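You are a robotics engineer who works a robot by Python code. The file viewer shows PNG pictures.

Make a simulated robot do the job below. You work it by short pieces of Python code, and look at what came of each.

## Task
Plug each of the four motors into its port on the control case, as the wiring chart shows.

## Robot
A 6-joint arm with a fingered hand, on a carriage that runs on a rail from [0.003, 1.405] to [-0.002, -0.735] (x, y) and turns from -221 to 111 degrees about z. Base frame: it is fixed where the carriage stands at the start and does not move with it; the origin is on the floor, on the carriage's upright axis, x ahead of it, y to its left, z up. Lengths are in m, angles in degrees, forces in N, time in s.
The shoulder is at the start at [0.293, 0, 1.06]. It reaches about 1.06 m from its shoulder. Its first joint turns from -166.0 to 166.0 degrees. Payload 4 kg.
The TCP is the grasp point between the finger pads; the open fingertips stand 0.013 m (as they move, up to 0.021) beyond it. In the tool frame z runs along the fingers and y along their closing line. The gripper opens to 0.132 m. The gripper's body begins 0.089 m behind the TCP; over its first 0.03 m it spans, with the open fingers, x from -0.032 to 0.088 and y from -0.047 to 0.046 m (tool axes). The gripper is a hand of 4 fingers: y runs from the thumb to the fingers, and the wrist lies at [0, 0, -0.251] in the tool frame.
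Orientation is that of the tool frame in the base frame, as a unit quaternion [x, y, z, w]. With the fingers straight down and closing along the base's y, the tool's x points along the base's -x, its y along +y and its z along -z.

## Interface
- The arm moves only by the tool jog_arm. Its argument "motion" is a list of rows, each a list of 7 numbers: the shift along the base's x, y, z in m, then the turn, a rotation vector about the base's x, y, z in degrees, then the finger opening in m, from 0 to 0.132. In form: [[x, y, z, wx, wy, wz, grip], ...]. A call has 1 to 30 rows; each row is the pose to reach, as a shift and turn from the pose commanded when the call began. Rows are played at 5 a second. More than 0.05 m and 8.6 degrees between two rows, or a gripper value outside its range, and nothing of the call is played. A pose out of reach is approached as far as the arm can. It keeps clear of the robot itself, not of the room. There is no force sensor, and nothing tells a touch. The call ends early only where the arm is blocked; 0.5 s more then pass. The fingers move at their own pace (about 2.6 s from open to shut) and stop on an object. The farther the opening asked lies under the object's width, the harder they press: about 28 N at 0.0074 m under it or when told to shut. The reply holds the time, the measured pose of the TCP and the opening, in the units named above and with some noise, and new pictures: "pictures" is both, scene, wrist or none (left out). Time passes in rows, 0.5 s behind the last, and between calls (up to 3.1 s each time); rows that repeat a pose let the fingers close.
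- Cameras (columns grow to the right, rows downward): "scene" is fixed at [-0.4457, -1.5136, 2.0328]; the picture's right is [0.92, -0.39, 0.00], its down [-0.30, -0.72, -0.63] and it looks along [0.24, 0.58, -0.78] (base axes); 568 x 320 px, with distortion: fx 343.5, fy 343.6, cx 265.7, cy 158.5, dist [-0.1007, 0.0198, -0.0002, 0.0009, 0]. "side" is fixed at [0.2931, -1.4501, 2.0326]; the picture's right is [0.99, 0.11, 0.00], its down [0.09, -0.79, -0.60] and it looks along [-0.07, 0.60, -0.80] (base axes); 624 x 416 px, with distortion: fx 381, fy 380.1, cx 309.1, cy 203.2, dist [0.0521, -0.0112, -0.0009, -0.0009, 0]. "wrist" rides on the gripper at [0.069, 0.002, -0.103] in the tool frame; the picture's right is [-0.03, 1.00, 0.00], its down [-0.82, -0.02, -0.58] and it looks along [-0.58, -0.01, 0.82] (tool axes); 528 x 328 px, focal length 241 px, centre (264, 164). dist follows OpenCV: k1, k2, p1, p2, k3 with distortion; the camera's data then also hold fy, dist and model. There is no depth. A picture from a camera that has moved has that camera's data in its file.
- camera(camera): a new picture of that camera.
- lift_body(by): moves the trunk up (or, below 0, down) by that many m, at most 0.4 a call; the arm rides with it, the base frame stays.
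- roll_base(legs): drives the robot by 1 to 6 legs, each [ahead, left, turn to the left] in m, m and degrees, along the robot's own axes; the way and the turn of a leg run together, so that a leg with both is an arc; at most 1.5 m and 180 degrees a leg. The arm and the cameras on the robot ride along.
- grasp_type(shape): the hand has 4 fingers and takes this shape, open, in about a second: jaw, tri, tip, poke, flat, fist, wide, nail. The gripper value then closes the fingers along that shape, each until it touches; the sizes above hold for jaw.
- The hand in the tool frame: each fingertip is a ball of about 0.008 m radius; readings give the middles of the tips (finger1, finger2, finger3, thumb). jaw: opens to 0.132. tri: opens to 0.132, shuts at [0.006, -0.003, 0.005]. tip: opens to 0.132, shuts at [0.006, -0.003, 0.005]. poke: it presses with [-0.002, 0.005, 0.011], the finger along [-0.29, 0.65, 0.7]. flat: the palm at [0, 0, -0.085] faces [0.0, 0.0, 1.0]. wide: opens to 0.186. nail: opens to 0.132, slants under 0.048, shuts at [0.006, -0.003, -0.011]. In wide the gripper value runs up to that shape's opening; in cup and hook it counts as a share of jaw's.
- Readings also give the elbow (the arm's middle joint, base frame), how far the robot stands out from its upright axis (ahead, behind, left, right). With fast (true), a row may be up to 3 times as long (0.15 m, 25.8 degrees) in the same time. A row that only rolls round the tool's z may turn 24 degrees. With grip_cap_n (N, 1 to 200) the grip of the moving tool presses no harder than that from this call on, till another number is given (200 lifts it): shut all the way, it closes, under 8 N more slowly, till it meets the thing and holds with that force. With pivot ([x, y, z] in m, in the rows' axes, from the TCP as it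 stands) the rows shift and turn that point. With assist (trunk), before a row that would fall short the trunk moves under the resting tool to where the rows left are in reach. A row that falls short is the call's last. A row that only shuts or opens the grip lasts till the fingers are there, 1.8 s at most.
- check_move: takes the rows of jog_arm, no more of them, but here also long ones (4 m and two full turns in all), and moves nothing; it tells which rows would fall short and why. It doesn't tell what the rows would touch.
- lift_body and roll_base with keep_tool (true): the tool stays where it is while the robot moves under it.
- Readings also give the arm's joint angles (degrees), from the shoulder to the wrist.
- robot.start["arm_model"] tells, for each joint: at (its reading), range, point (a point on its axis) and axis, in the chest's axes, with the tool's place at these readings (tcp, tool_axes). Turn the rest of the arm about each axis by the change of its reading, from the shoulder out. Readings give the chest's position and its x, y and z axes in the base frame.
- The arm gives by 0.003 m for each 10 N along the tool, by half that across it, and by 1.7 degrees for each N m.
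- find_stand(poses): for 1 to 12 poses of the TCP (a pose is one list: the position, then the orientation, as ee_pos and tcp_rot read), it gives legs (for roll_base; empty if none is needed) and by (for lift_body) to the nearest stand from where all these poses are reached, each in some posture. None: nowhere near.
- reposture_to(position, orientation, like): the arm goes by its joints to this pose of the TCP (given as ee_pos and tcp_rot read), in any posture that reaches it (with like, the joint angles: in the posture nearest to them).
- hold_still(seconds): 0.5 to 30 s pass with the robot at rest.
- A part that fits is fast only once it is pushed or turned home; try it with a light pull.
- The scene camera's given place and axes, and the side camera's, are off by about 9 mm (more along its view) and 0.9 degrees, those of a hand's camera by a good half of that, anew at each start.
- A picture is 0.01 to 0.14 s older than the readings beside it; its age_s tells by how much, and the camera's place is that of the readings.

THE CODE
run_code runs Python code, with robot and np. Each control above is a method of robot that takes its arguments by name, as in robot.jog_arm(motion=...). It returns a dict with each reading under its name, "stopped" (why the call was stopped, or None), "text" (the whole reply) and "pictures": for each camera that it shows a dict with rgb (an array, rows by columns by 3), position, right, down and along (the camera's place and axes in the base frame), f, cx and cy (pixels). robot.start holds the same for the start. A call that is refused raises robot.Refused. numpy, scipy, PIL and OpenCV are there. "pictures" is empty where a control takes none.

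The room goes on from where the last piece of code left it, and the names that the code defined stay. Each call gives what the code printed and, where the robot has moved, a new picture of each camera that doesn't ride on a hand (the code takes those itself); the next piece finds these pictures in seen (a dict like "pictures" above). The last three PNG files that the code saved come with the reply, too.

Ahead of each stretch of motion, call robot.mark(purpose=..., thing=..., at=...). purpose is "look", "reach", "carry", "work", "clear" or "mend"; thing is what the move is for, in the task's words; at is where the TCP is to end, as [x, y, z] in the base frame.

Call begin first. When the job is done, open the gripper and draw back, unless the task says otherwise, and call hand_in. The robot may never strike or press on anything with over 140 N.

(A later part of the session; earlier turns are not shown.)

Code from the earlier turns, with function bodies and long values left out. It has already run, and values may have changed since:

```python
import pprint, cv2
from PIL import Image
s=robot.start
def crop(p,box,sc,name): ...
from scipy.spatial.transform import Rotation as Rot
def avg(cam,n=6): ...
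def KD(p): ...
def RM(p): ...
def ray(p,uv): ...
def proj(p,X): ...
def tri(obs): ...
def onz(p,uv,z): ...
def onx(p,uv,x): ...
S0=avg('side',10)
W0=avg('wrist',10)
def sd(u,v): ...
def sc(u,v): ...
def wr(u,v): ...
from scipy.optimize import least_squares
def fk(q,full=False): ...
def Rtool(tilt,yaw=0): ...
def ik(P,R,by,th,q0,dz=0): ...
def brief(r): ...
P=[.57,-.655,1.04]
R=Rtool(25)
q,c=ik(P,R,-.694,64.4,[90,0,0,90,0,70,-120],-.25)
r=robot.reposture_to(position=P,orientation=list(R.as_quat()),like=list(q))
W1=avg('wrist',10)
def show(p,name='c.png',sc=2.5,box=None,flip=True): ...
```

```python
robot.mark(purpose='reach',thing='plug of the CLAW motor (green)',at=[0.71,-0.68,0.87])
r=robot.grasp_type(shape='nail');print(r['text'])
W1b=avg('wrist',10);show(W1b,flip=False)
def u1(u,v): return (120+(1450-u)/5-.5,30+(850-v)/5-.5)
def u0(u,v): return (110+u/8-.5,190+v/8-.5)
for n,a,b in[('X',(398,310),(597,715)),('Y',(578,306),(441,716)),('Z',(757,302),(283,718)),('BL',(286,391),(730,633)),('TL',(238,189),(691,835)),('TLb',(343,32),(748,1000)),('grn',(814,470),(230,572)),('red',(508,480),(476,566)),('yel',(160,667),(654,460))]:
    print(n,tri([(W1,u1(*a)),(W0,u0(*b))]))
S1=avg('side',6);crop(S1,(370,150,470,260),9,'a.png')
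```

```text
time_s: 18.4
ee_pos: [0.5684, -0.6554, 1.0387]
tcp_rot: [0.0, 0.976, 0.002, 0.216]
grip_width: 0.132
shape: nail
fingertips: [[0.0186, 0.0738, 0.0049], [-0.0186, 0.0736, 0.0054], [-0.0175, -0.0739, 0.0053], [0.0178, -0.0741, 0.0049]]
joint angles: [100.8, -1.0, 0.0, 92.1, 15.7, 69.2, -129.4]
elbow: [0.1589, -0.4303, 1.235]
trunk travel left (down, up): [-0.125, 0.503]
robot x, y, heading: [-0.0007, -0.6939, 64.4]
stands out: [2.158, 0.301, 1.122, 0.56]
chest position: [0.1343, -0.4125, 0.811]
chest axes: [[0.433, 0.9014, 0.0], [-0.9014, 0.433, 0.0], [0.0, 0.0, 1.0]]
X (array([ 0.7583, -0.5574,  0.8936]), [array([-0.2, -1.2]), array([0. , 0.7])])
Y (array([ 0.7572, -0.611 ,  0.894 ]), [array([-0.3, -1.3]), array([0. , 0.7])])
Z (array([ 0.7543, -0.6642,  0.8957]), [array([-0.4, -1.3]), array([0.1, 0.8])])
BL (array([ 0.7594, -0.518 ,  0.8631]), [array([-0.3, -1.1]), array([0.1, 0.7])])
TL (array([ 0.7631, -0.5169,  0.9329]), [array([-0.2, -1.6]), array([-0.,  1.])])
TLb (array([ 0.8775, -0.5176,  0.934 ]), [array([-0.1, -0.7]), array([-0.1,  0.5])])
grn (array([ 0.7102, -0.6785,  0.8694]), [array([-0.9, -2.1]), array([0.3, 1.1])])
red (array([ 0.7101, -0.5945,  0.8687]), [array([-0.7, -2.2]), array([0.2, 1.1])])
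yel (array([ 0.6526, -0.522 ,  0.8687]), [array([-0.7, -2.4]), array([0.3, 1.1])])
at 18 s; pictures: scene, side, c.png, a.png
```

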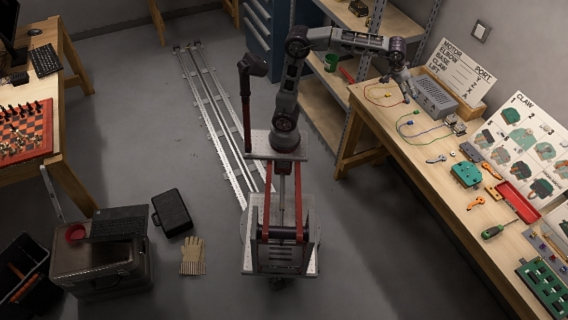

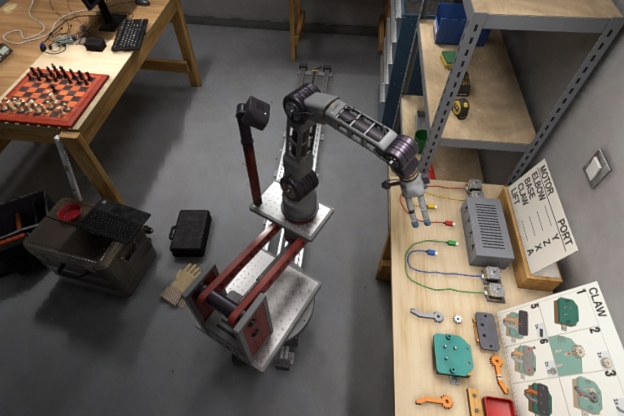

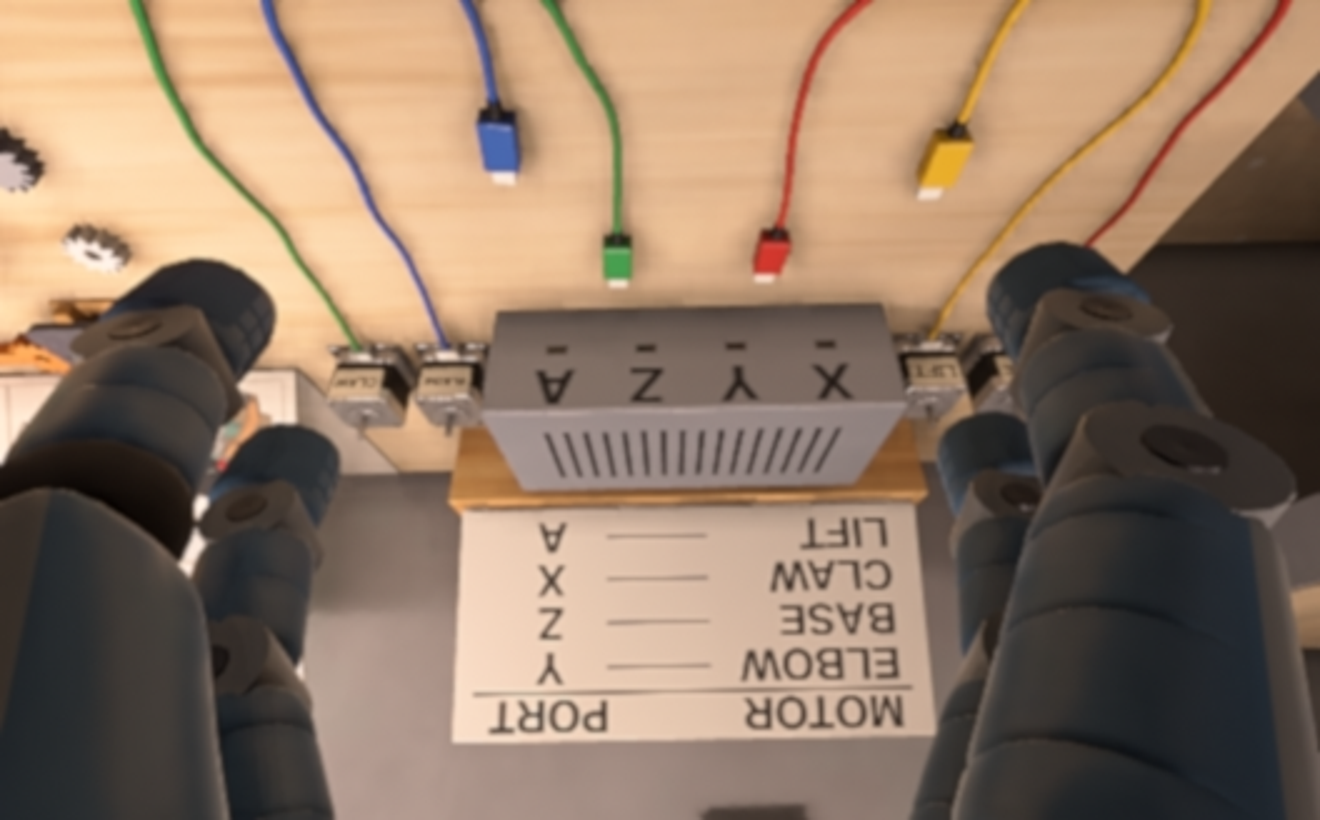

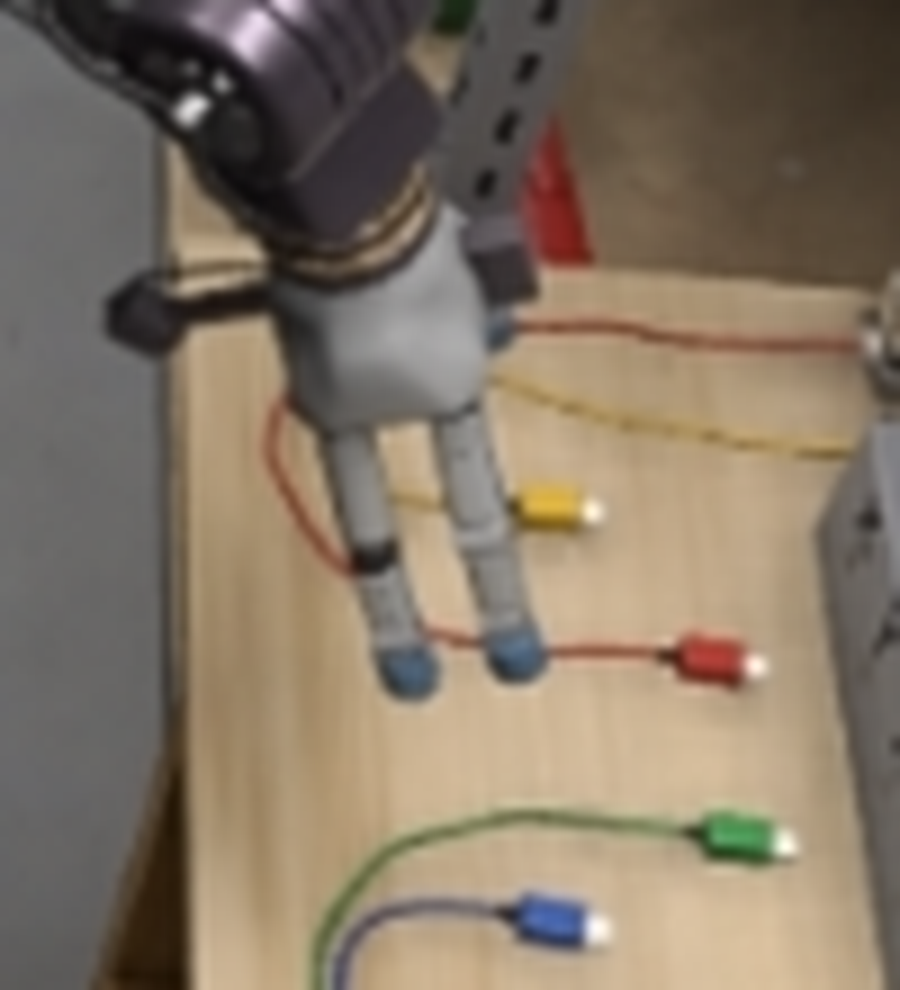

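```python
cmdP=np.array(P,float);cmdR=R;cmdG=0.132
LOG=[]
def rows_for(way,speed=0.03,rspeed=6,ease=True):
    # way: list of (P,R,grip); smooth polyline in rows
    pts=[(cmdP,cmdR,cmdG)]+[(np.array(p,float),r_,g) for p,r_,g in way]
    L=[max(np.linalg.norm(b[0]-a[0])/speed,np.degrees((b[1]*a[1].inv()).magnitude())/rspeed,abs(b[2]-a[2])/0.012,1e-6) for a,b in zip(pts,pts[1:])]
    T=sum(L);n=int(np.ceil(T*(1.25 if ease else 1)-1e-9));n=max(n,1);cum=np.r_[0,np.cumsum(L)];rows=[]
    for i in range(1,n+1):
        x=i/n
        if ease and n>2: x=0.5*x+0.5*(3*x*x-2*x**3)
        t=x*T;k=min(np.searchsorted(cum,t-1e-9)-1,len(L)-1);k=max(k,0);f=(t-cum[k])/L[k]
        a,b=pts[k],pts[k+1];p=a[0]+f*(b[0]-a[0]);r_=Rot.from_rotvec(f*(b[1]*a[1].inv()).as_rotvec())*a[1]
        rows.append([float(v) for v in list(p-cmdP)+list(np.degrees((r_*cmdR.inv()).as_rotvec()))+[min(.132,max(0,a[2]+f*(b[2]-a[2])))]])
    return rows,pts[-1]
def go(way,speed=0.03,rspeed=6,ease=True,extra=0,**kw):
    global cmdP,cmdR,cmdG,last
    rows,end=rows_for(way,speed,rspeed,ease);rows+=[rows[-1]]*extra
    r=robot.jog_arm(motion=rows,**kw);last=r
    cmdP,cmdR,cmdG=end
    e=np.array(r['ee_pos'])-cmdP;er=np.degrees((Rot.from_quat(r['tcp_rot'])*cmdR.inv()).as_rotvec())
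    print(len(rows),'rows; stopped',r['stopped'],'t',r['time_s'],'pos',r['ee_pos'],'err mm',np.round(e*1e3,1),'rot err',np.round(er,2),'grip',r['grip_width'],'q',r['joint angles'])
    print(' tips',r['fingertips'])
    return r
r=go([((.655,-.675,.96),Rtool(25),.03)],extra=1)
print(r['text'])
W2=avg('wrist',10);r2=r;show(W2,flip=False)
S2=avg('side',6);crop(S2,(390,170,490,280),9,'a.png')
C2=avg('scene',6);crop(C2,(370,60,470,150),9,'b.png')
```

```text
12 rows; stopped None t 21.2 pos [0.6544, -0.6732, 0.9613] err mm [-0.6  1.8  1.3] rot err [ 0.14  0.18 -0.09] grip 0.033 q [96.6, 10.1, 0.0, 90.9, 15.5, 58.5, -128.0]
 tips [[0.0181, 0.0231, -0.0106], [-0.0178, 0.0224, -0.0111], [-0.0179, -0.0231, -0.0108], [0.0178, -0.0236, -0.0106]]
time_s: 21.2
ee_pos: [0.6544, -0.6732, 0.9613]
tcp_rot: [0.001, 0.977, 0.001, 0.215]
grip_width: 0.033
shape: nail
fingertips: [[0.0181, 0.0231, -0.0106], [-0.0178, 0.0224, -0.0111], [-0.0179, -0.0231, -0.0108], [0.0178, -0.0236, -0.0106]]
joint angles: [96.6, 10.1, 0.0, 90.9, 15.5, 58.5, -128.0]
elbow: [0.2302, -0.4719, 1.2211]
joints allow a turn about the tool's z of: [300.0, -40.0]
trunk travel left (down, up): [-0.125, 0.503]
robot x, y, heading: [-0.0007, -0.6939, 64.4]
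stands out: [2.158, 0.301, 1.122, 0.623]
chest position: [0.1343, -0.4125, 0.811]
chest axes: [[0.433, 0.9014, 0.0], [-0.9014, 0.433, 0.0], [0.0, 0.0, 1.0]]
at 21 s; pictures: scene, side, c.png, a.png, b.png
```

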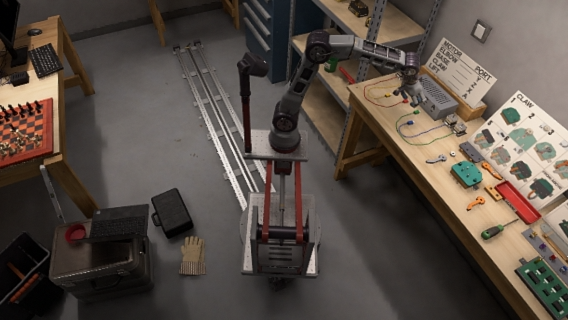

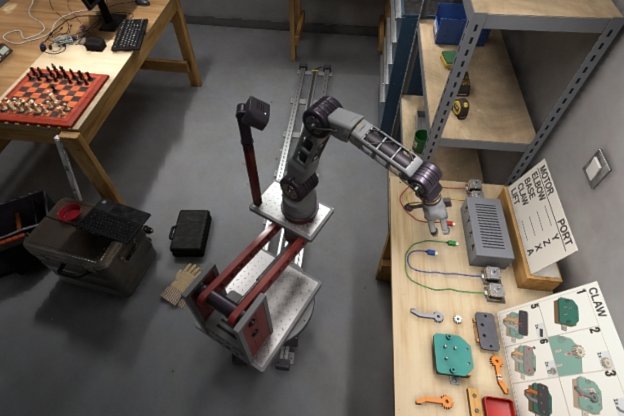

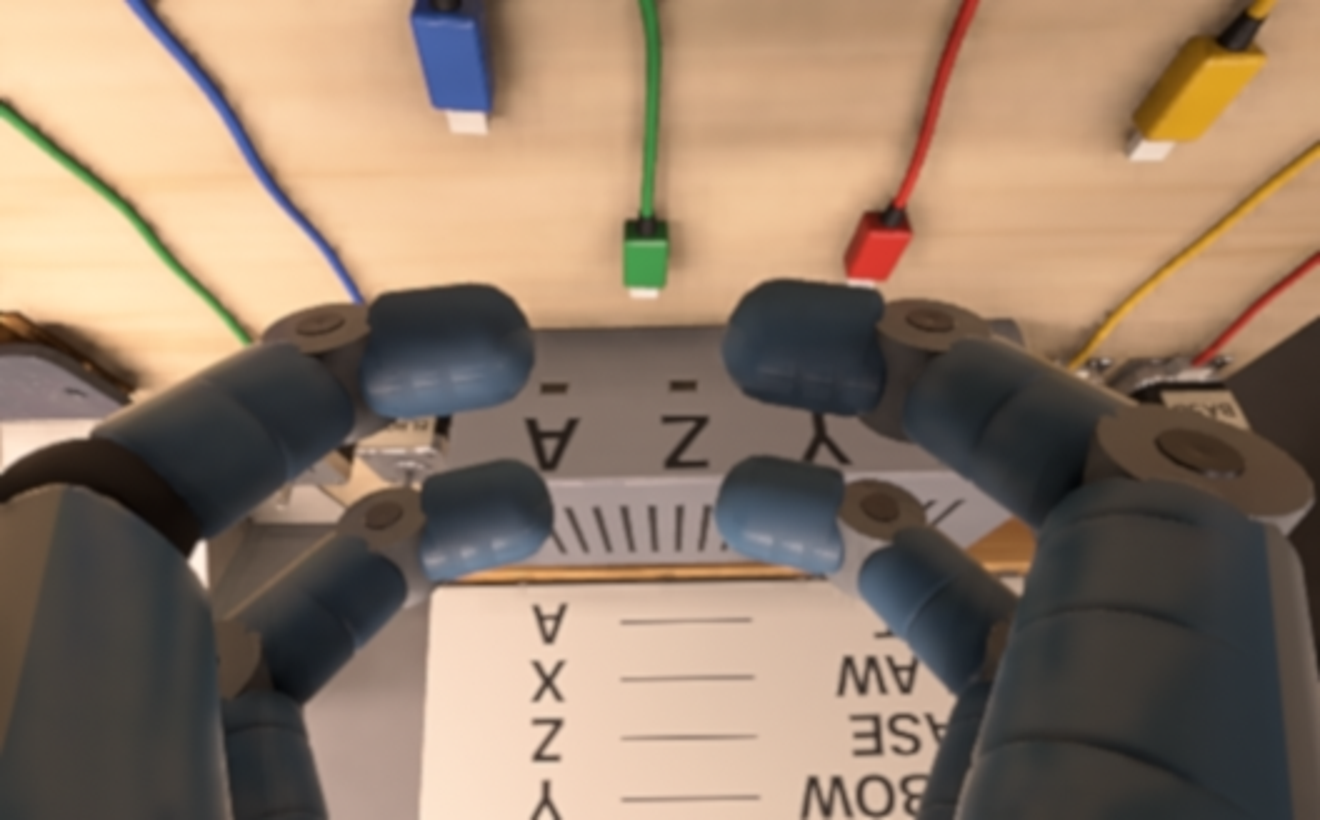

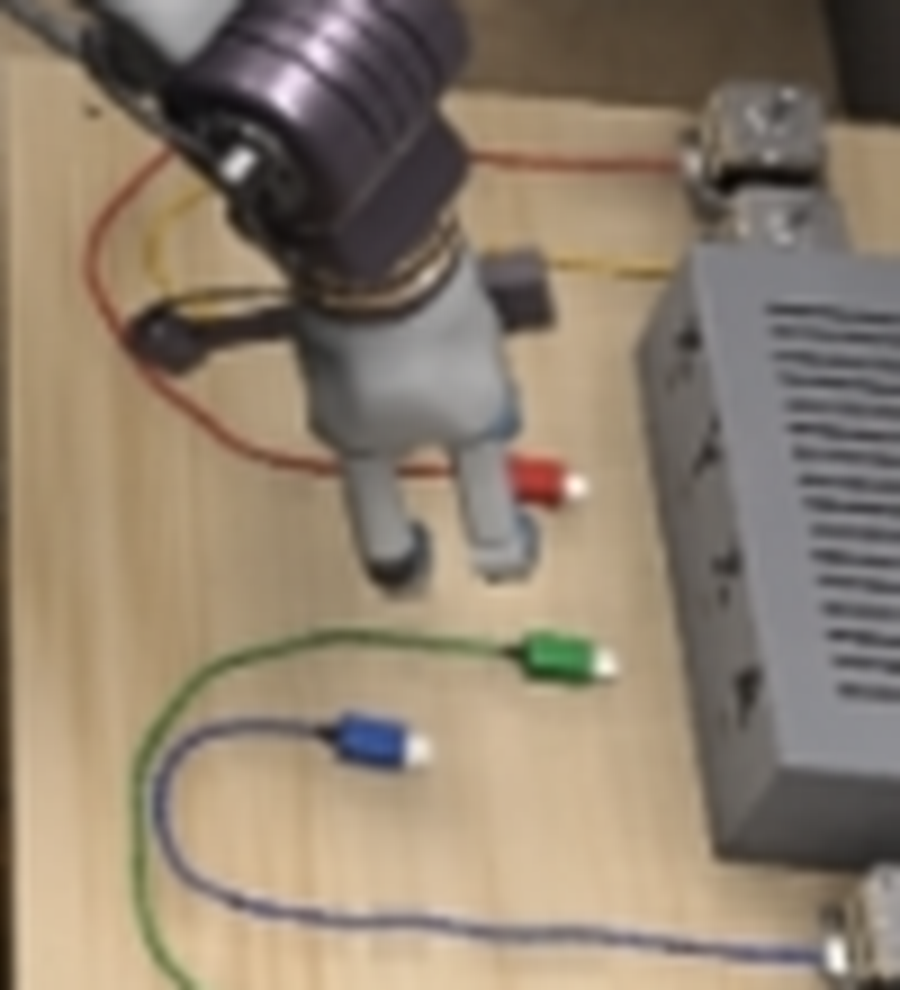

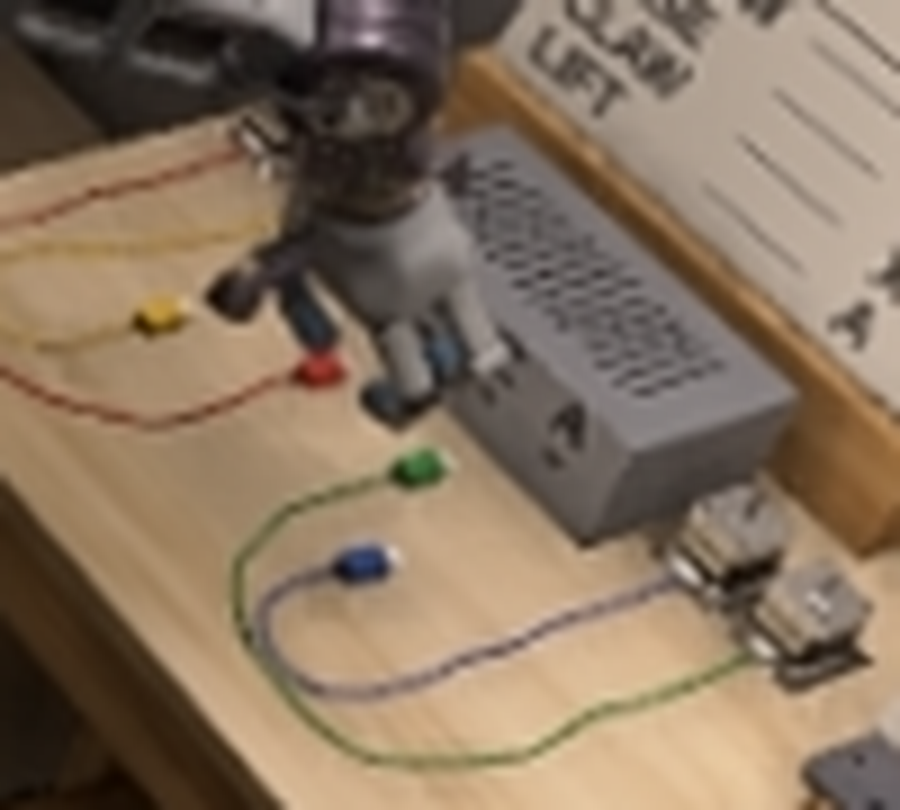

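```python
W2=avg('wrist',20)
def zoom(p,box,sc,name,pts=None,lines=None,gamma=1.0):
    a=p['rgb'] if isinstance(p,dict) else p
    if gamma!=1: a=(255*(a/255.)**gamma).astype(np.uint8)
    im=np.array(Image.fromarray(a).crop(box).resize(((box[2]-box[0])*sc,(box[3]-box[1])*sc),Image.BICUBIC)).copy()
    f=lambda uv:(int(round(((uv[0]+.5-box[0])*sc-.5)*16)),int(round(((uv[1]+.5-box[1])*sc-.5)*16)))
    if pts is not None:
        for uv in pts: cv2.circle(im,f(uv),48,(255,0,255),1,cv2.LINE_AA,4)
    if lines is not None:
        for a_,b_ in lines: cv2.line(im,f(a_),f(b_),(0,255,255),1,cv2.LINE_AA,4)
    if name: Image.fromarray(im).save(name)
    return im
a=zoom(W2,(150,0,220,60),10,None);b=zoom(W2,(225,70,295,130),10,None);c=zoom(W2,(320,65,390,125),10,None);d=zoom(W2,(445,5,515,65),10,None)
Image.fromarray(np.vstack([np.hstack([a,b]),np.hstack([c,d])])).save('a.png')
zoom(W2,(140,100,370,245),6,'b.png',gamma=.7)
ps=[robot.camera(camera='wrist') for i in range(5)]
for p in ps: print(p['pictures']['wrist']['position'],p['pictures']['wrist']['along'])
print(ps[0]['text'],ps[0]['taken'])
```

```text
[ 0.5487 -0.6726  1.0265] [ 0.8676 -0.0124 -0.4972]
[ 0.5487 -0.6726  1.0265] [ 0.8676 -0.0124 -0.4972]
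[ 0.5487 -0.6726  1.0265] [ 0.8676 -0.0124 -0.4972]
[ 0.5487 -0.6726  1.0265] [ 0.8676 -0.0124 -0.4972]
[ 0.5487 -0.6726  1.0265] [ 0.8676 -0.0124 -0.4972]
taken
at 21 s; pictures: a.png, b.png
```

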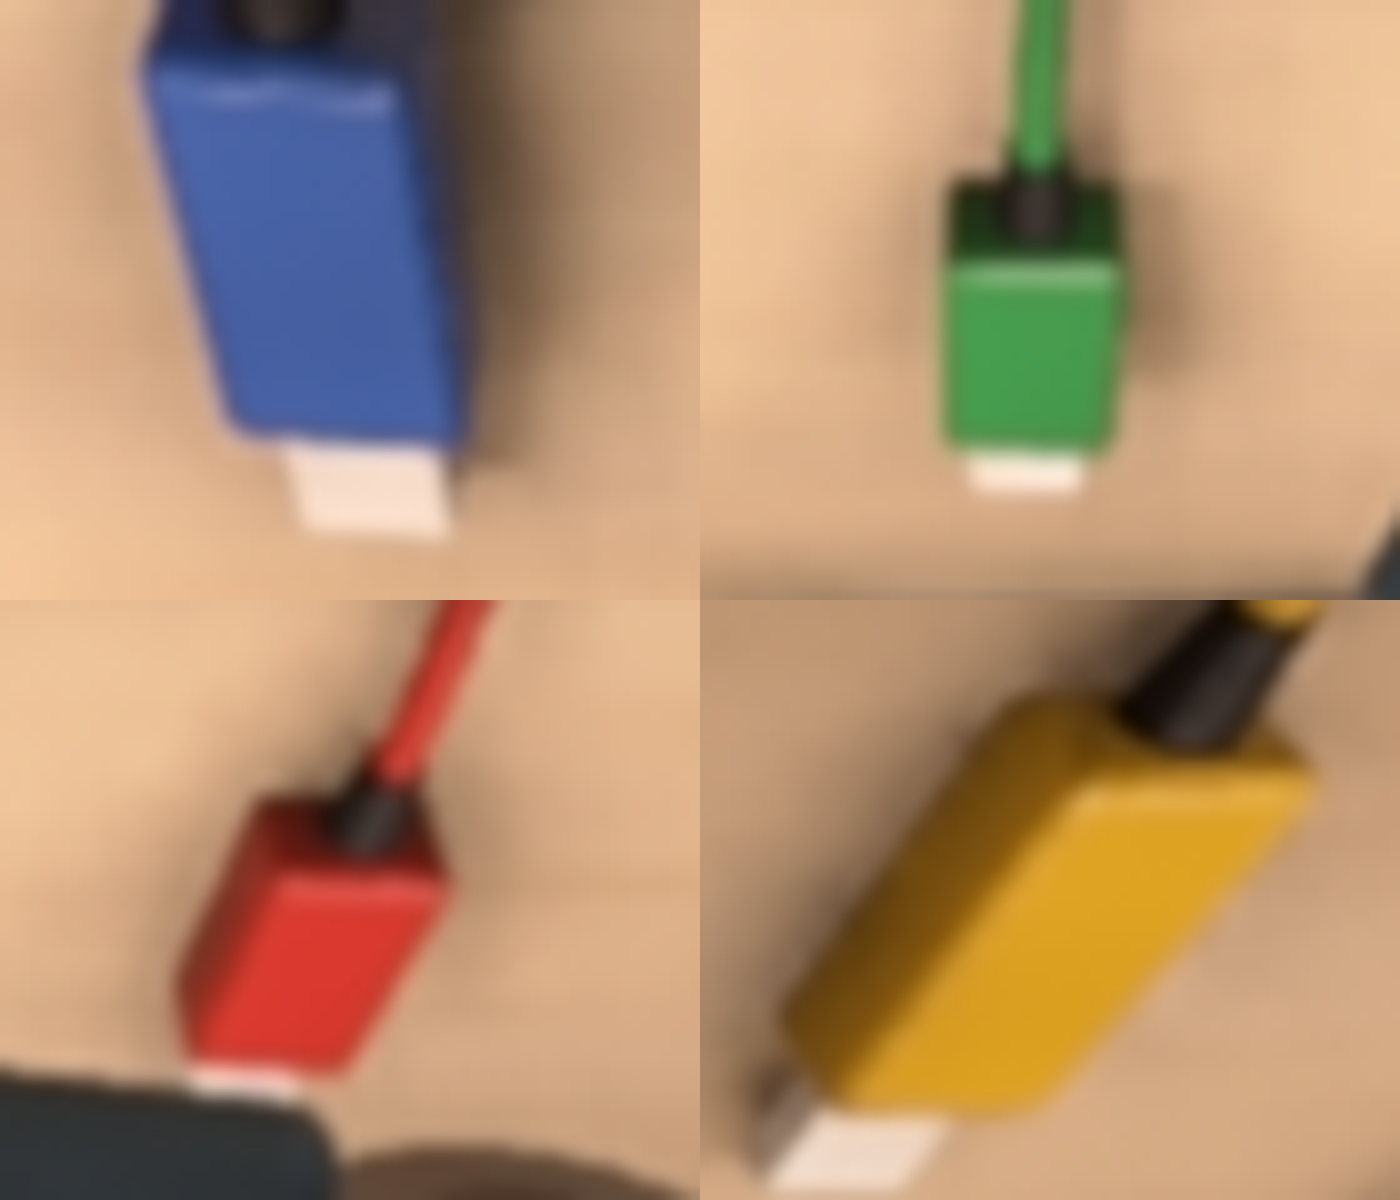

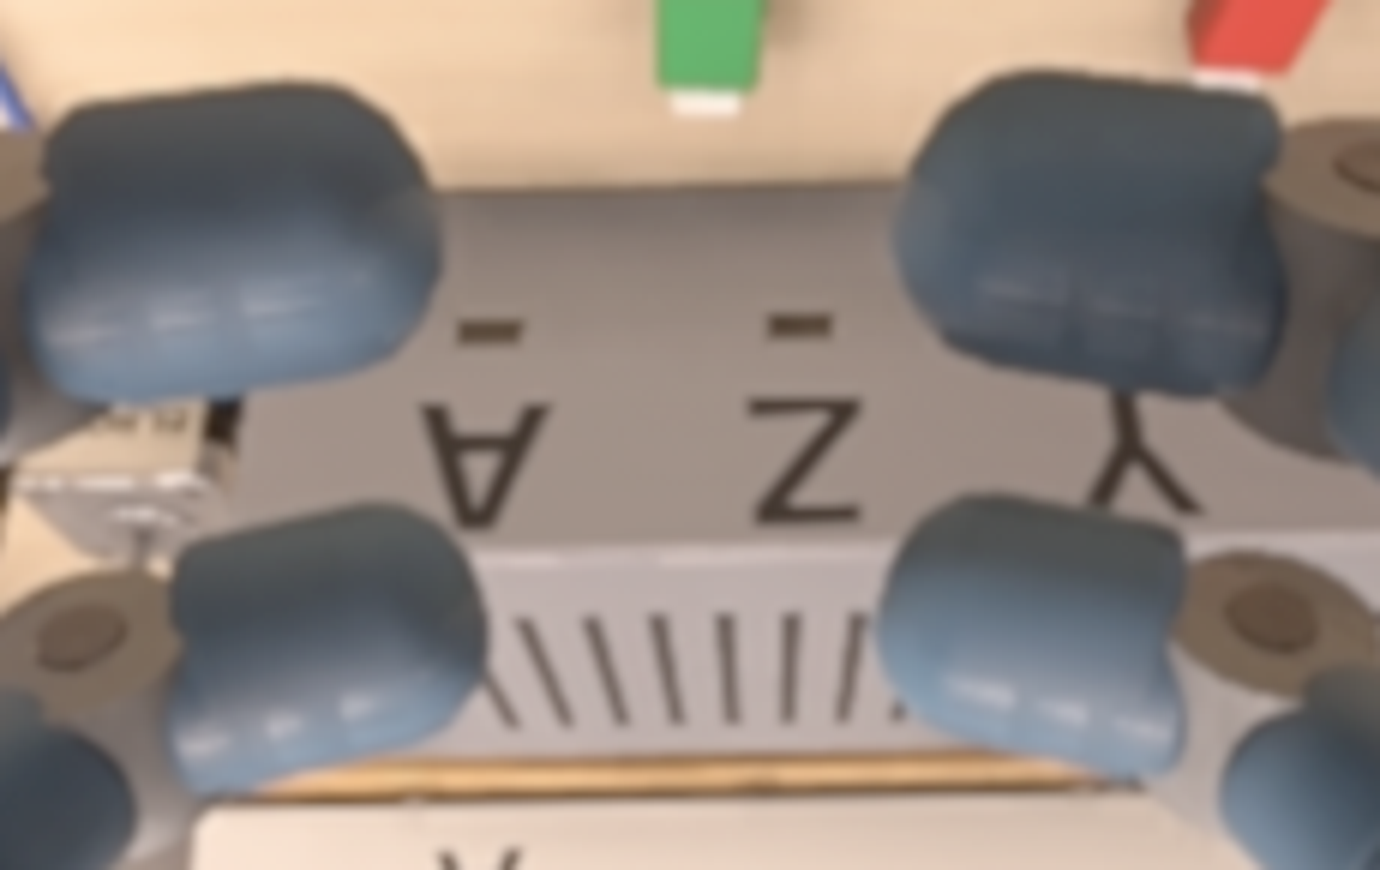

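```python
def toolpose(r): return np.array(r['ee_pos']),Rot.from_quat(r['tcp_rot']).as_matrix()
# nominal mount from the start picture
Pt,Rt=toolpose(s);pw=s['pictures']['wrist']
Mt=Rt.T@(pw['position']-Pt);MR=RM(pw)@Rt
print(Mt,MR)
def corr(p,h):
    # h: rotvec (camera axes, deg), shift (tool axes, mm)
    Rc=RM(p);Rtl=Rc.T@MR   # tool axes in base
    q=dict(p);Rn=Rot.from_rotvec(np.radians(h[:3])).as_matrix()@Rc
    q['right'],q['down'],q['along']=Rn;q['position']=p['position']+Rtl@np.array(h[3:6])*1e-3
    return q
def pj(p,X):
    c=(np.atleast_2d(X)-p['position'])@RM(p).T
    return c[:,:2]/c[:,2:]*p['f']+[p['cx'],p['cy']]
def zz(box,sc,off=(0,0)): return lambda u,v:(box[0]+(u-off[0])/sc-.5,box[1]+(v-off[1])/sc-.5)
g=zz((225,70),10,(700,0));rd=zz((320,65),10,(0,600));yl=zz((445,5),10,(700,600));bl=zz((150,0),10);cs=zz((140,100),6)
# plug points: (part, x:0 rear/1 front/2 tip, side(-1 = -y), top)
OB=[('g',W2,0,-1,0,g(950,181)),('g',W2,0,1,0,g(1117,183)),('g',W2,0,-1,1,g(946,272)),('g',W2,0,1,1,g(1127,274)),('g',W2,1,-1,1,g(943,452)),('g',W2,1,1,1,g(1112,455)),('g',W2,2,-1,1,g(970,491)),('g',W2,2,1,1,g(1082,492)),
('r',W2,0,-1,0,rd(258,797)),('r',W2,0,-1,1,rd(280,880)),('r',W2,0,1,1,rd(455,882)),('r',W2,1,-1,1,rd(195,1068)),('r',W2,1,1,1,rd(346,1077)),('r',W2,1,-1,0,rd(175,990)),
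('y',W2,0,-1,0,yl(1025,688)),('y',W2,0,-1,1,yl(1085,795)),('y',W2,0,1,1,yl(1328,787)),('y',W2,1,-1,1,yl(828,1112)),('y',W2,1,1,1,yl(1035,1117)),('y',W2,1,-1,0,yl(775,1020)),('y',W2,2,-1,1,yl(768,1191)),('y',W2,2,1,1,yl(900,1187)),('y',W2,2,-1,0,yl(750,1150)),
('b',W2,0,-1,1,bl(138,75)),('b',W2,0,1,1,bl(405,97)),('b',W2,1,-1,1,bl(230,438)),('b',W2,1,1,1,bl(465,450)),('b',W2,2,-1,1,bl(303,528)),('b',W2,2,1,1,bl(452,540)),
('g',W1,0,-1,0,u1(842,528)),('g',W1,0,1,0,u1(788,528)),('g',W1,1,-1,1,u1(843,440)),('g',W1,1,1,1,u1(788,440)),('g',W1,2,-1,1,u1(832,425)),('g',W1,2,1,1,u1(795,425)),
('r',W1,0,-1,0,u1(525,540)),('r',W1,0,1,1,u1(470,512)),('r',W1,2,-1,1,u1(542,435)),('r',W1,2,1,1,u1(504,436)),
('y',W1,0,-1,0,u1(177,740)),('y',W1,0,1,1,u1(102,714)),('y',W1,2,-1,1,u1(216,599)),('y',W1,2,1,1,u1(172,601)),
('b',W1,0,-1,0,u1(1091,780)),('b',W1,0,1,0,u1(1020,776)),('b',W1,1,-1,1,u1(1078,654)),('b',W1,2,-1,1,u1(1063,632)),('b',W1,2,1,1,u1(1018,630))]
# case points: (along offset key, height key)
OC=[(W1,'p0',u1(398,310)),(W1,'p1',u1(578,306)),(W1,'p2',u1(757,302)),(W1,'p3',u1(936,299)),(W1,'BL',u1(286,391)),(W1,'BR',u1(1056,375)),(W1,'TL',u1(238,189)),(W1,'TR',u1(1089,174)),
(W0,'p0',u0(597,715)),(W0,'p1',u0(441,716)),(W0,'p2',u0(283,718)),(W0,'BL',u0(730,633)),(W0,'TL',u0(691,835)),(W2,'p2',cs(800,325)),(W2,'p3',cs(490,331))]
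def Rz(a): return Rot.from_euler('z',a,degrees=True).as_matrix()
names=['zt','L','W','H','tl','tw','th','cx','cy','cyaw','pitch','pz','cw','ch']
x0=np.r_[np.zeros(6),[862,30,16,10,11,12,4.5,758,-637.5,-2,53.5,32,240,71],[710,-678,0,710,-594,0,652,-522,0,637,-730,0]]
def casept(d,k):
    if k[0]=='p': l=[0,(1.5-int(k[1]))*d['pitch'],d['pz']]
    else: l=[0,d['cw']/2*(1 if k[1]=='L' else -1),d['ch']*(k[0]=='T')]
    return (np.array([d['cx'],d['cy'],d['zt']])+Rz(d['cyaw'])@l)*1e-3
def res(x):
    h=x[:6];d=dict(zip(names,x[6:20]));pl=dict(zip('gryb',x[20:].reshape(4,3)));o=[]
    for k,p,ix,sy,top,uv in OB:
        if ix<2: l=[(ix-.5)*d['L'],sy*d['W']/2,top*d['H']]
        else: l=[d['L']/2+d['tl'],sy*d['tw']/2,d['H']/2+(top-.5)*d['th']]
        X=(np.array([pl[k][0],pl[k][1],d['zt']])+Rz(pl[k][2])@l)*1e-3
        o+=list((pj(corr(p,h),X)[0]-uv)/.4)
    for p,k,uv in OC: o+=list((pj(corr(p,h),casept(d,k))[0]-uv)/.3)
    o+=list(h[:3]/.5)+list(h[3:]/4)
    for xt,uv in[(.018,(251.4,139.6)),(-.018,(253.6,204.8))]:
        c=Rot.from_rotvec(np.radians(h[:3])).as_matrix()@MR@(np.array([xt,-.0003,-.0108])-Mt-h[3:]*1e-3)
        o+=list((c[:2]/c[2]*241.3+[263.5,163.5]-uv)/[1,2])
    return np.array(o)
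f=least_squares(res,x0);x=f.x;sdv=np.sqrt(np.diag(np.linalg.inv(f.jac.T@f.jac)))
print('rms',np.sqrt(np.mean(f.fun**2)));print('h',x[:6],sdv[:6]);print({n:(round(a,1),round(b,1)) for n,a,b in zip(names,x[6:20].tolist(),sdv[6:20].tolist())});print(x[20:].reshape(4,3));print(np.round(f.fun,1))
```

```text
[ 0.0696  0.0013 -0.1024] [[-0.0248  0.9997  0.001 ]
 [-0.815  -0.0197 -0.5791]
 [-0.5789 -0.0152  0.8153]]
rms 1.1067800568515258
h [-0.2279  0.4403  1.0921 -2.1702  5.8213  4.3903] [0.058  0.0613 0.0731 0.9023 0.3487 1.3139]
{'zt': (853.2, 1.1), 'L': (24.3, 0.2), 'W': (15.6, 0.1), 'H': (10.5, 0.2), 'tl': (8.8, 0.2), 'tw': (10.7, 0.2), 'th': (4.9, 0.4), 'cx': (770.0, 1.7), 'cy': (-635.5, 0.5), 'cyaw': (1.1, 0.2), 'pitch': (54.9, 0.2), 'pz': (31.5, 0.4), 'cw': (245.5, 0.7), 'ch': (74.1, 0.4)}
[[ 720.3682 -676.9727   -3.441 ]
 [ 717.2443 -591.0488   -4.0347]
 [ 657.9742 -518.5125   -1.5796]
 [ 645.4067 -725.1551   -6.0141]]
[ 0.1  0.2  1.2  1.3  0.  -1.6 -1.3 -0.6  1.6 -0.5 -0.7  0.1  1.4 -0.6
 -0.2 -0.   0.5 -0.8 -0.1 -0.4  0.2  1.  -1.   0.4  1.4 -0.2  0.  -0.4
 -1.1  1.5  1.4 -2.9  0.2 -0.2  0.5  0.3  1.4 -0.4  0.1  1.1 -0.1 -0.1
  1.3  1.3 -1.5 -0.   2.   0.1 -0.9  0.4  2.2 -0.3 -0.6  1.3  1.2 -0.5
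  0.4 -0.6 -1.4 -0.2  0.1  0.8 -0.   0.5 -0.4  1.4 -0.5 -0.3 -0.8  0.3
 -2.3 -0.3  0.7  1.   0.4 -0.3 -0.4  0.9 -2.1 -0.2  0.5  2.1 -0.9 -0.8
 -1.3  0.4 -1.5 -0.3 -1.3  0.6 -2.4 -1.5 -0.8 -0.8 -0.9 -0.2 -0.8  1.1
 -1.8  0.7 -2.2  0.3 -1.3  0.5  2.  -0.7  1.9 -0.5  1.  -0.3  0.3 -1.7
  0.8  0.1  1.2 -0.3  2.8 -1.1  1.9 -0.8 -3.4  2.  -1.4  0.2  1.  -0.4
 -0.5  0.9  2.2 -0.5  1.5  1.1 -0.3  0.1  0.6 -1. ]
at 21 s; pictures: none, as the robot has not moved
```

```python
H=x[:6].copy();X0=x.copy()
def tcp_for(pin,yaw,tilt=0):
    R=Rtool(tilt,yaw);return np.array(pin)-R.apply([-.018,0,-.0106]),R
pin=np.array([.7204-.003,-.6768,.853+.008+.028])
Pg,Rg=tcp_for(pin,-3.4)
robot.mark(purpose='reach',thing='plug of the CLAW motor (green)',at=[float(Pg[0]),float(Pg[1]),.851])
r=go([(Pg,Rg,.03)],speed=.02,rspeed=4,extra=1)
W3=avg('wrist',16);r3=r;show(W3,flip=False)
```

```text
9 rows; stopped None t 23.2 pos [0.6997, -0.6745, 0.878] err mm [ 0.3  1.2 -0.4] rot err [-0.   -0.11  0.19] grip 0.029 q [89.3, 29.8, 0.0, 70.8, 0.1, 79.3, -111.8]
 tips [[0.0181, 0.0231, -0.0106], [-0.0178, 0.0224, -0.0111], [-0.0179, -0.0231, -0.0108], [0.0178, -0.0236, -0.0106]]
at 23 s; pictures: scene, side, c.png
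```

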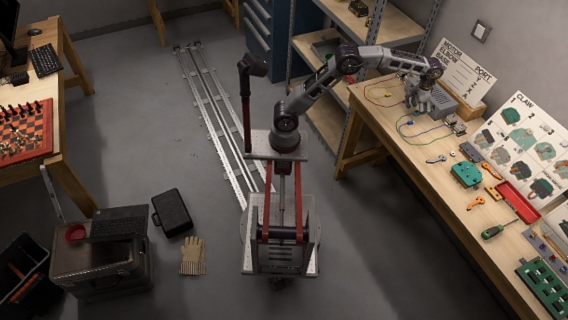

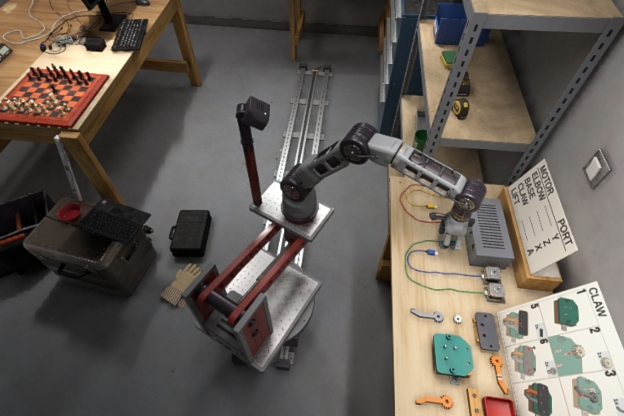

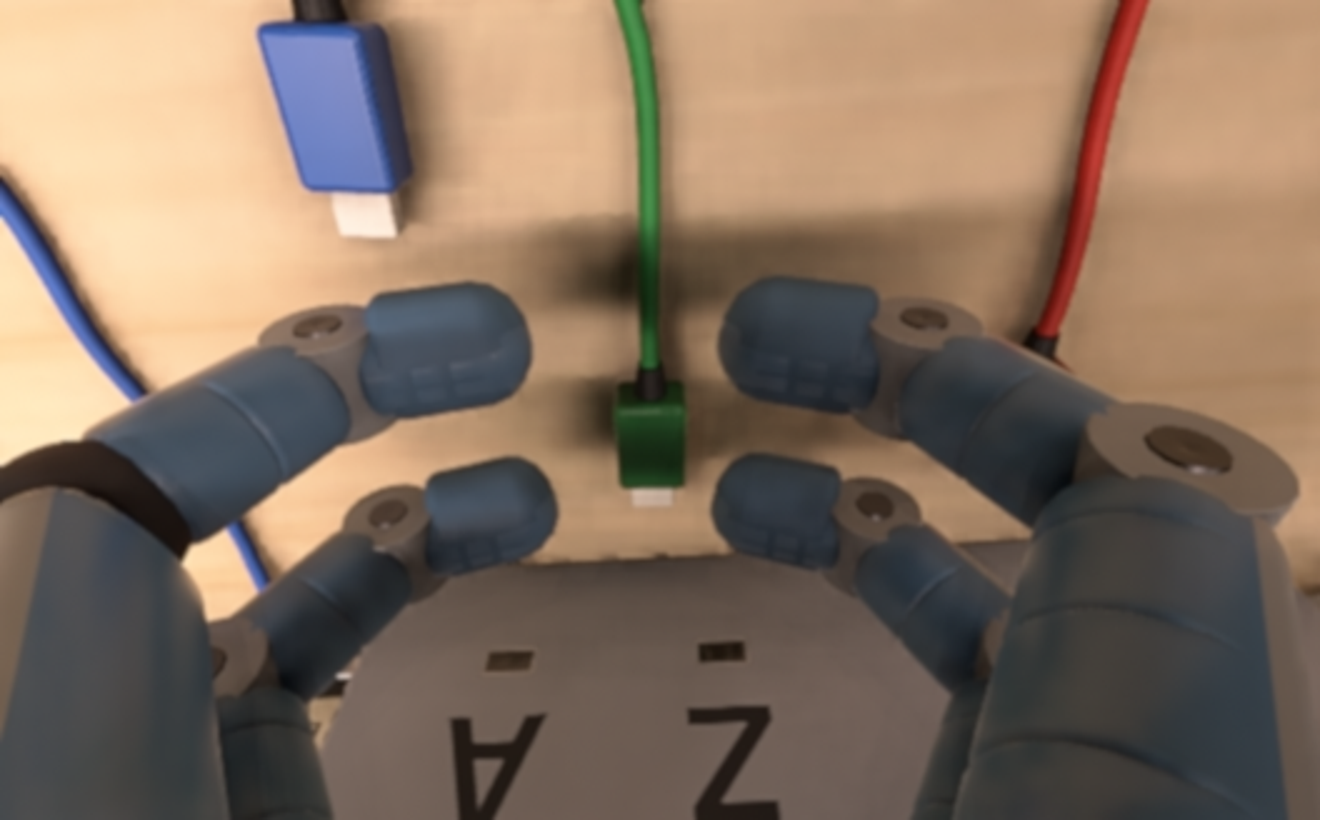

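```python
from scipy.ndimage import map_coordinates,gaussian_filter1d
def edge_pts(p,a,b,n=4,w=2.5,trim=.2,pol=None):
    # sub-pixel edge points along the image segment a-b
    img=p['rgb'].astype(float);a=np.array(a);b=np.array(b);t=(b-a)/np.linalg.norm(b-a);nn=np.array([-t[1],t[0]]);out=[]
    ss=np.arange(-w-1.5,w+1.51,.1);cuts=np.linspace(trim,1-trim,n+1)
    for c0,c1 in zip(cuts,cuts[1:]):
        fs=np.linspace(c0,c1,5);pts=a+fs[:,None,None]*(b-a)+ss[None,:,None]*nn
        if pts.min()<1 or pts[...,0].max()>img.shape[1]-2 or pts[...,1].max()>img.shape[0]-2: continue
        pr=np.stack([map_coordinates(p.setdefault('_s%d'%c,__import__('scipy.ndimage',fromlist=['x']).spline_filter(img[...,c])),[pts[...,1],pts[...,0]],order=3,prefilter=False).mean(0) for c in range(3)],1)
        gr=np.linalg.norm(gaussian_filter1d(pr,4,axis=0,order=1,mode='nearest'),axis=1);m=np.abs(ss)<=w
        k=np.argmax(np.where(m,gr,0))
        if abs(ss[k])>w-.15 or gr[k]<.35: continue
        dk=.5*(gr[k-1]-gr[k+1])/(gr[k-1]-2*gr[k]+gr[k+1])
        out.append(a+(c0+c1)/2*(b-a)+(ss[k]+.1*dk)*nn)
    return out
def plug_edges(G,Tp,Tr,cam):
    # G geometry (mm); Tp centre (m), Tr rotation; returns name->(A,B,radius,inside point)
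    L,W,Hh,tl,tw,th,rr=[G[k]*1e-3 for k in('L','W','H','tl','tw','th','rr')]
    c=Tr.T@(cam-Tp);E={};h=np.array([L/2-rr,W/2-rr,Hh/2-rr]);w_=lambda l:Tp+Tr@np.array(l)
    for ax in range(3):
        i,j=[k for k in range(3) if k!=ax]
        for si in(-1,1):
            for sj in(-1,1):
                A=np.zeros(3);A[i]=si*h[i];A[j]=sj*h[j];B=A.copy();A[ax]=-h[ax];B[ax]=h[ax]
                sil=(si*c[i]>h[i]+rr)!=(sj*c[j]>h[j]+rr)
                E[('b',ax,si,sj)]=(w_(A),w_(B),rr,Tp,sil)
    x1=L/2+tl;x0=L/2+max(0,min(tl*.7,(Hh-th)/2*(L/2-c[0])/max(c[2]-Hh/2,1e-3)));tc=w_([L/2+tl/2,0,0])
    E[('t','f')]=(w_([x1,-tw/2,th/2]),w_([x1,tw/2,th/2]),0,tc,True)
    for sy in(-1,1): E[('t',sy)]=(w_([x0,sy*tw/2,th/2]),w_([x1,sy*tw/2,th/2]),0,w_([L/2+tl/2,0,th/2]),True)
    return E
def case_edges(G):
    Rc=Rz(G['cyaw']);w_=lambda y,z,x=0:(np.array([G['cx'],G['cy'],G['zt']])+Rc@[x,y,z])*1e-3;E={}
    for i in range(4):
        y=(1.5-i)*G['pitch'];z=G['pz'];a=G['pw']/2;b=G['ph']/2;c=w_(y,z)
        for sg in(-1,1):
            E[('p',i,'h',sg)]=(w_(y-a,z+sg*b),w_(y+a,z+sg*b),0,c,True);E[('p',i,'v',sg)]=(w_(y+sg*a,z-b),w_(y+sg*a,z+b),0,c,True)
    c=w_(0,G['ch']/2);a=G['cw']/2
    for k in range(16):
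        E[('bot',k)]=(w_(-a+k*a/8,0),w_(-a+(k+1)*a/8,0),0,c,True);E[('top',k)]=(w_(-a+k*a/8,G['ch']),w_(-a+(k+1)*a/8,G['ch']),0,c,True)
    return E
def eres(p,e,uvs):
    A,B,rr,C,_=e;o=p['position'];uvs=np.array(uvs);d=np.c_[(uvs-[p['cx'],p['cy']])/p['f'],np.ones(len(uvs))]@RM(p)
    t=(B-A)/np.linalg.norm(B-A);n=np.cross(d,t);n/=np.linalg.norm(n,axis=1)[:,None]
    n0=np.cross(A-o,t);sg=np.sign(n0@(A-C));dist=sg*(n@(o-A))-rr
    return dist*p['f']/np.linalg.norm((A+B)/2-o)
def eproj(p,e):
    A,B,rr,C,_=e;n0=np.cross(A-p['position'],B-A);n0/=np.linalg.norm(n0);n0*=np.sign(n0@(A-C))
    return pj(p,[A+rr*n0,B+rr*n0])
G=dict(zip(names,X0[6:20]));G.update(rr=1.2,pw=11.5,ph=5.2)
PL={k:v.copy() for k,v in zip('gryb',X0[20:].reshape(4,3))}
def plug_T(G,v): return np.array([v[0],v[1],G['zt']+G['H']/2])*1e-3,Rz(v[2])
q=corr(W3,H);lines=[]
for k in 'gb': lines+=[eproj(q,e) for e in plug_edges(G,*plug_T(G,PL[k]),q['position']).values() if e[4]]
lines+=[eproj(q,e) for e in case_edges(G).values()]
zoom(W3,(170,135,330,300),7,'a.png',lines=lines,gamma=.7);zoom(W3,(90,0,180,105),9,'b.png',lines=lines,gamma=.8)
```

```text
at 23 s; pictures: a.png, b.png
```

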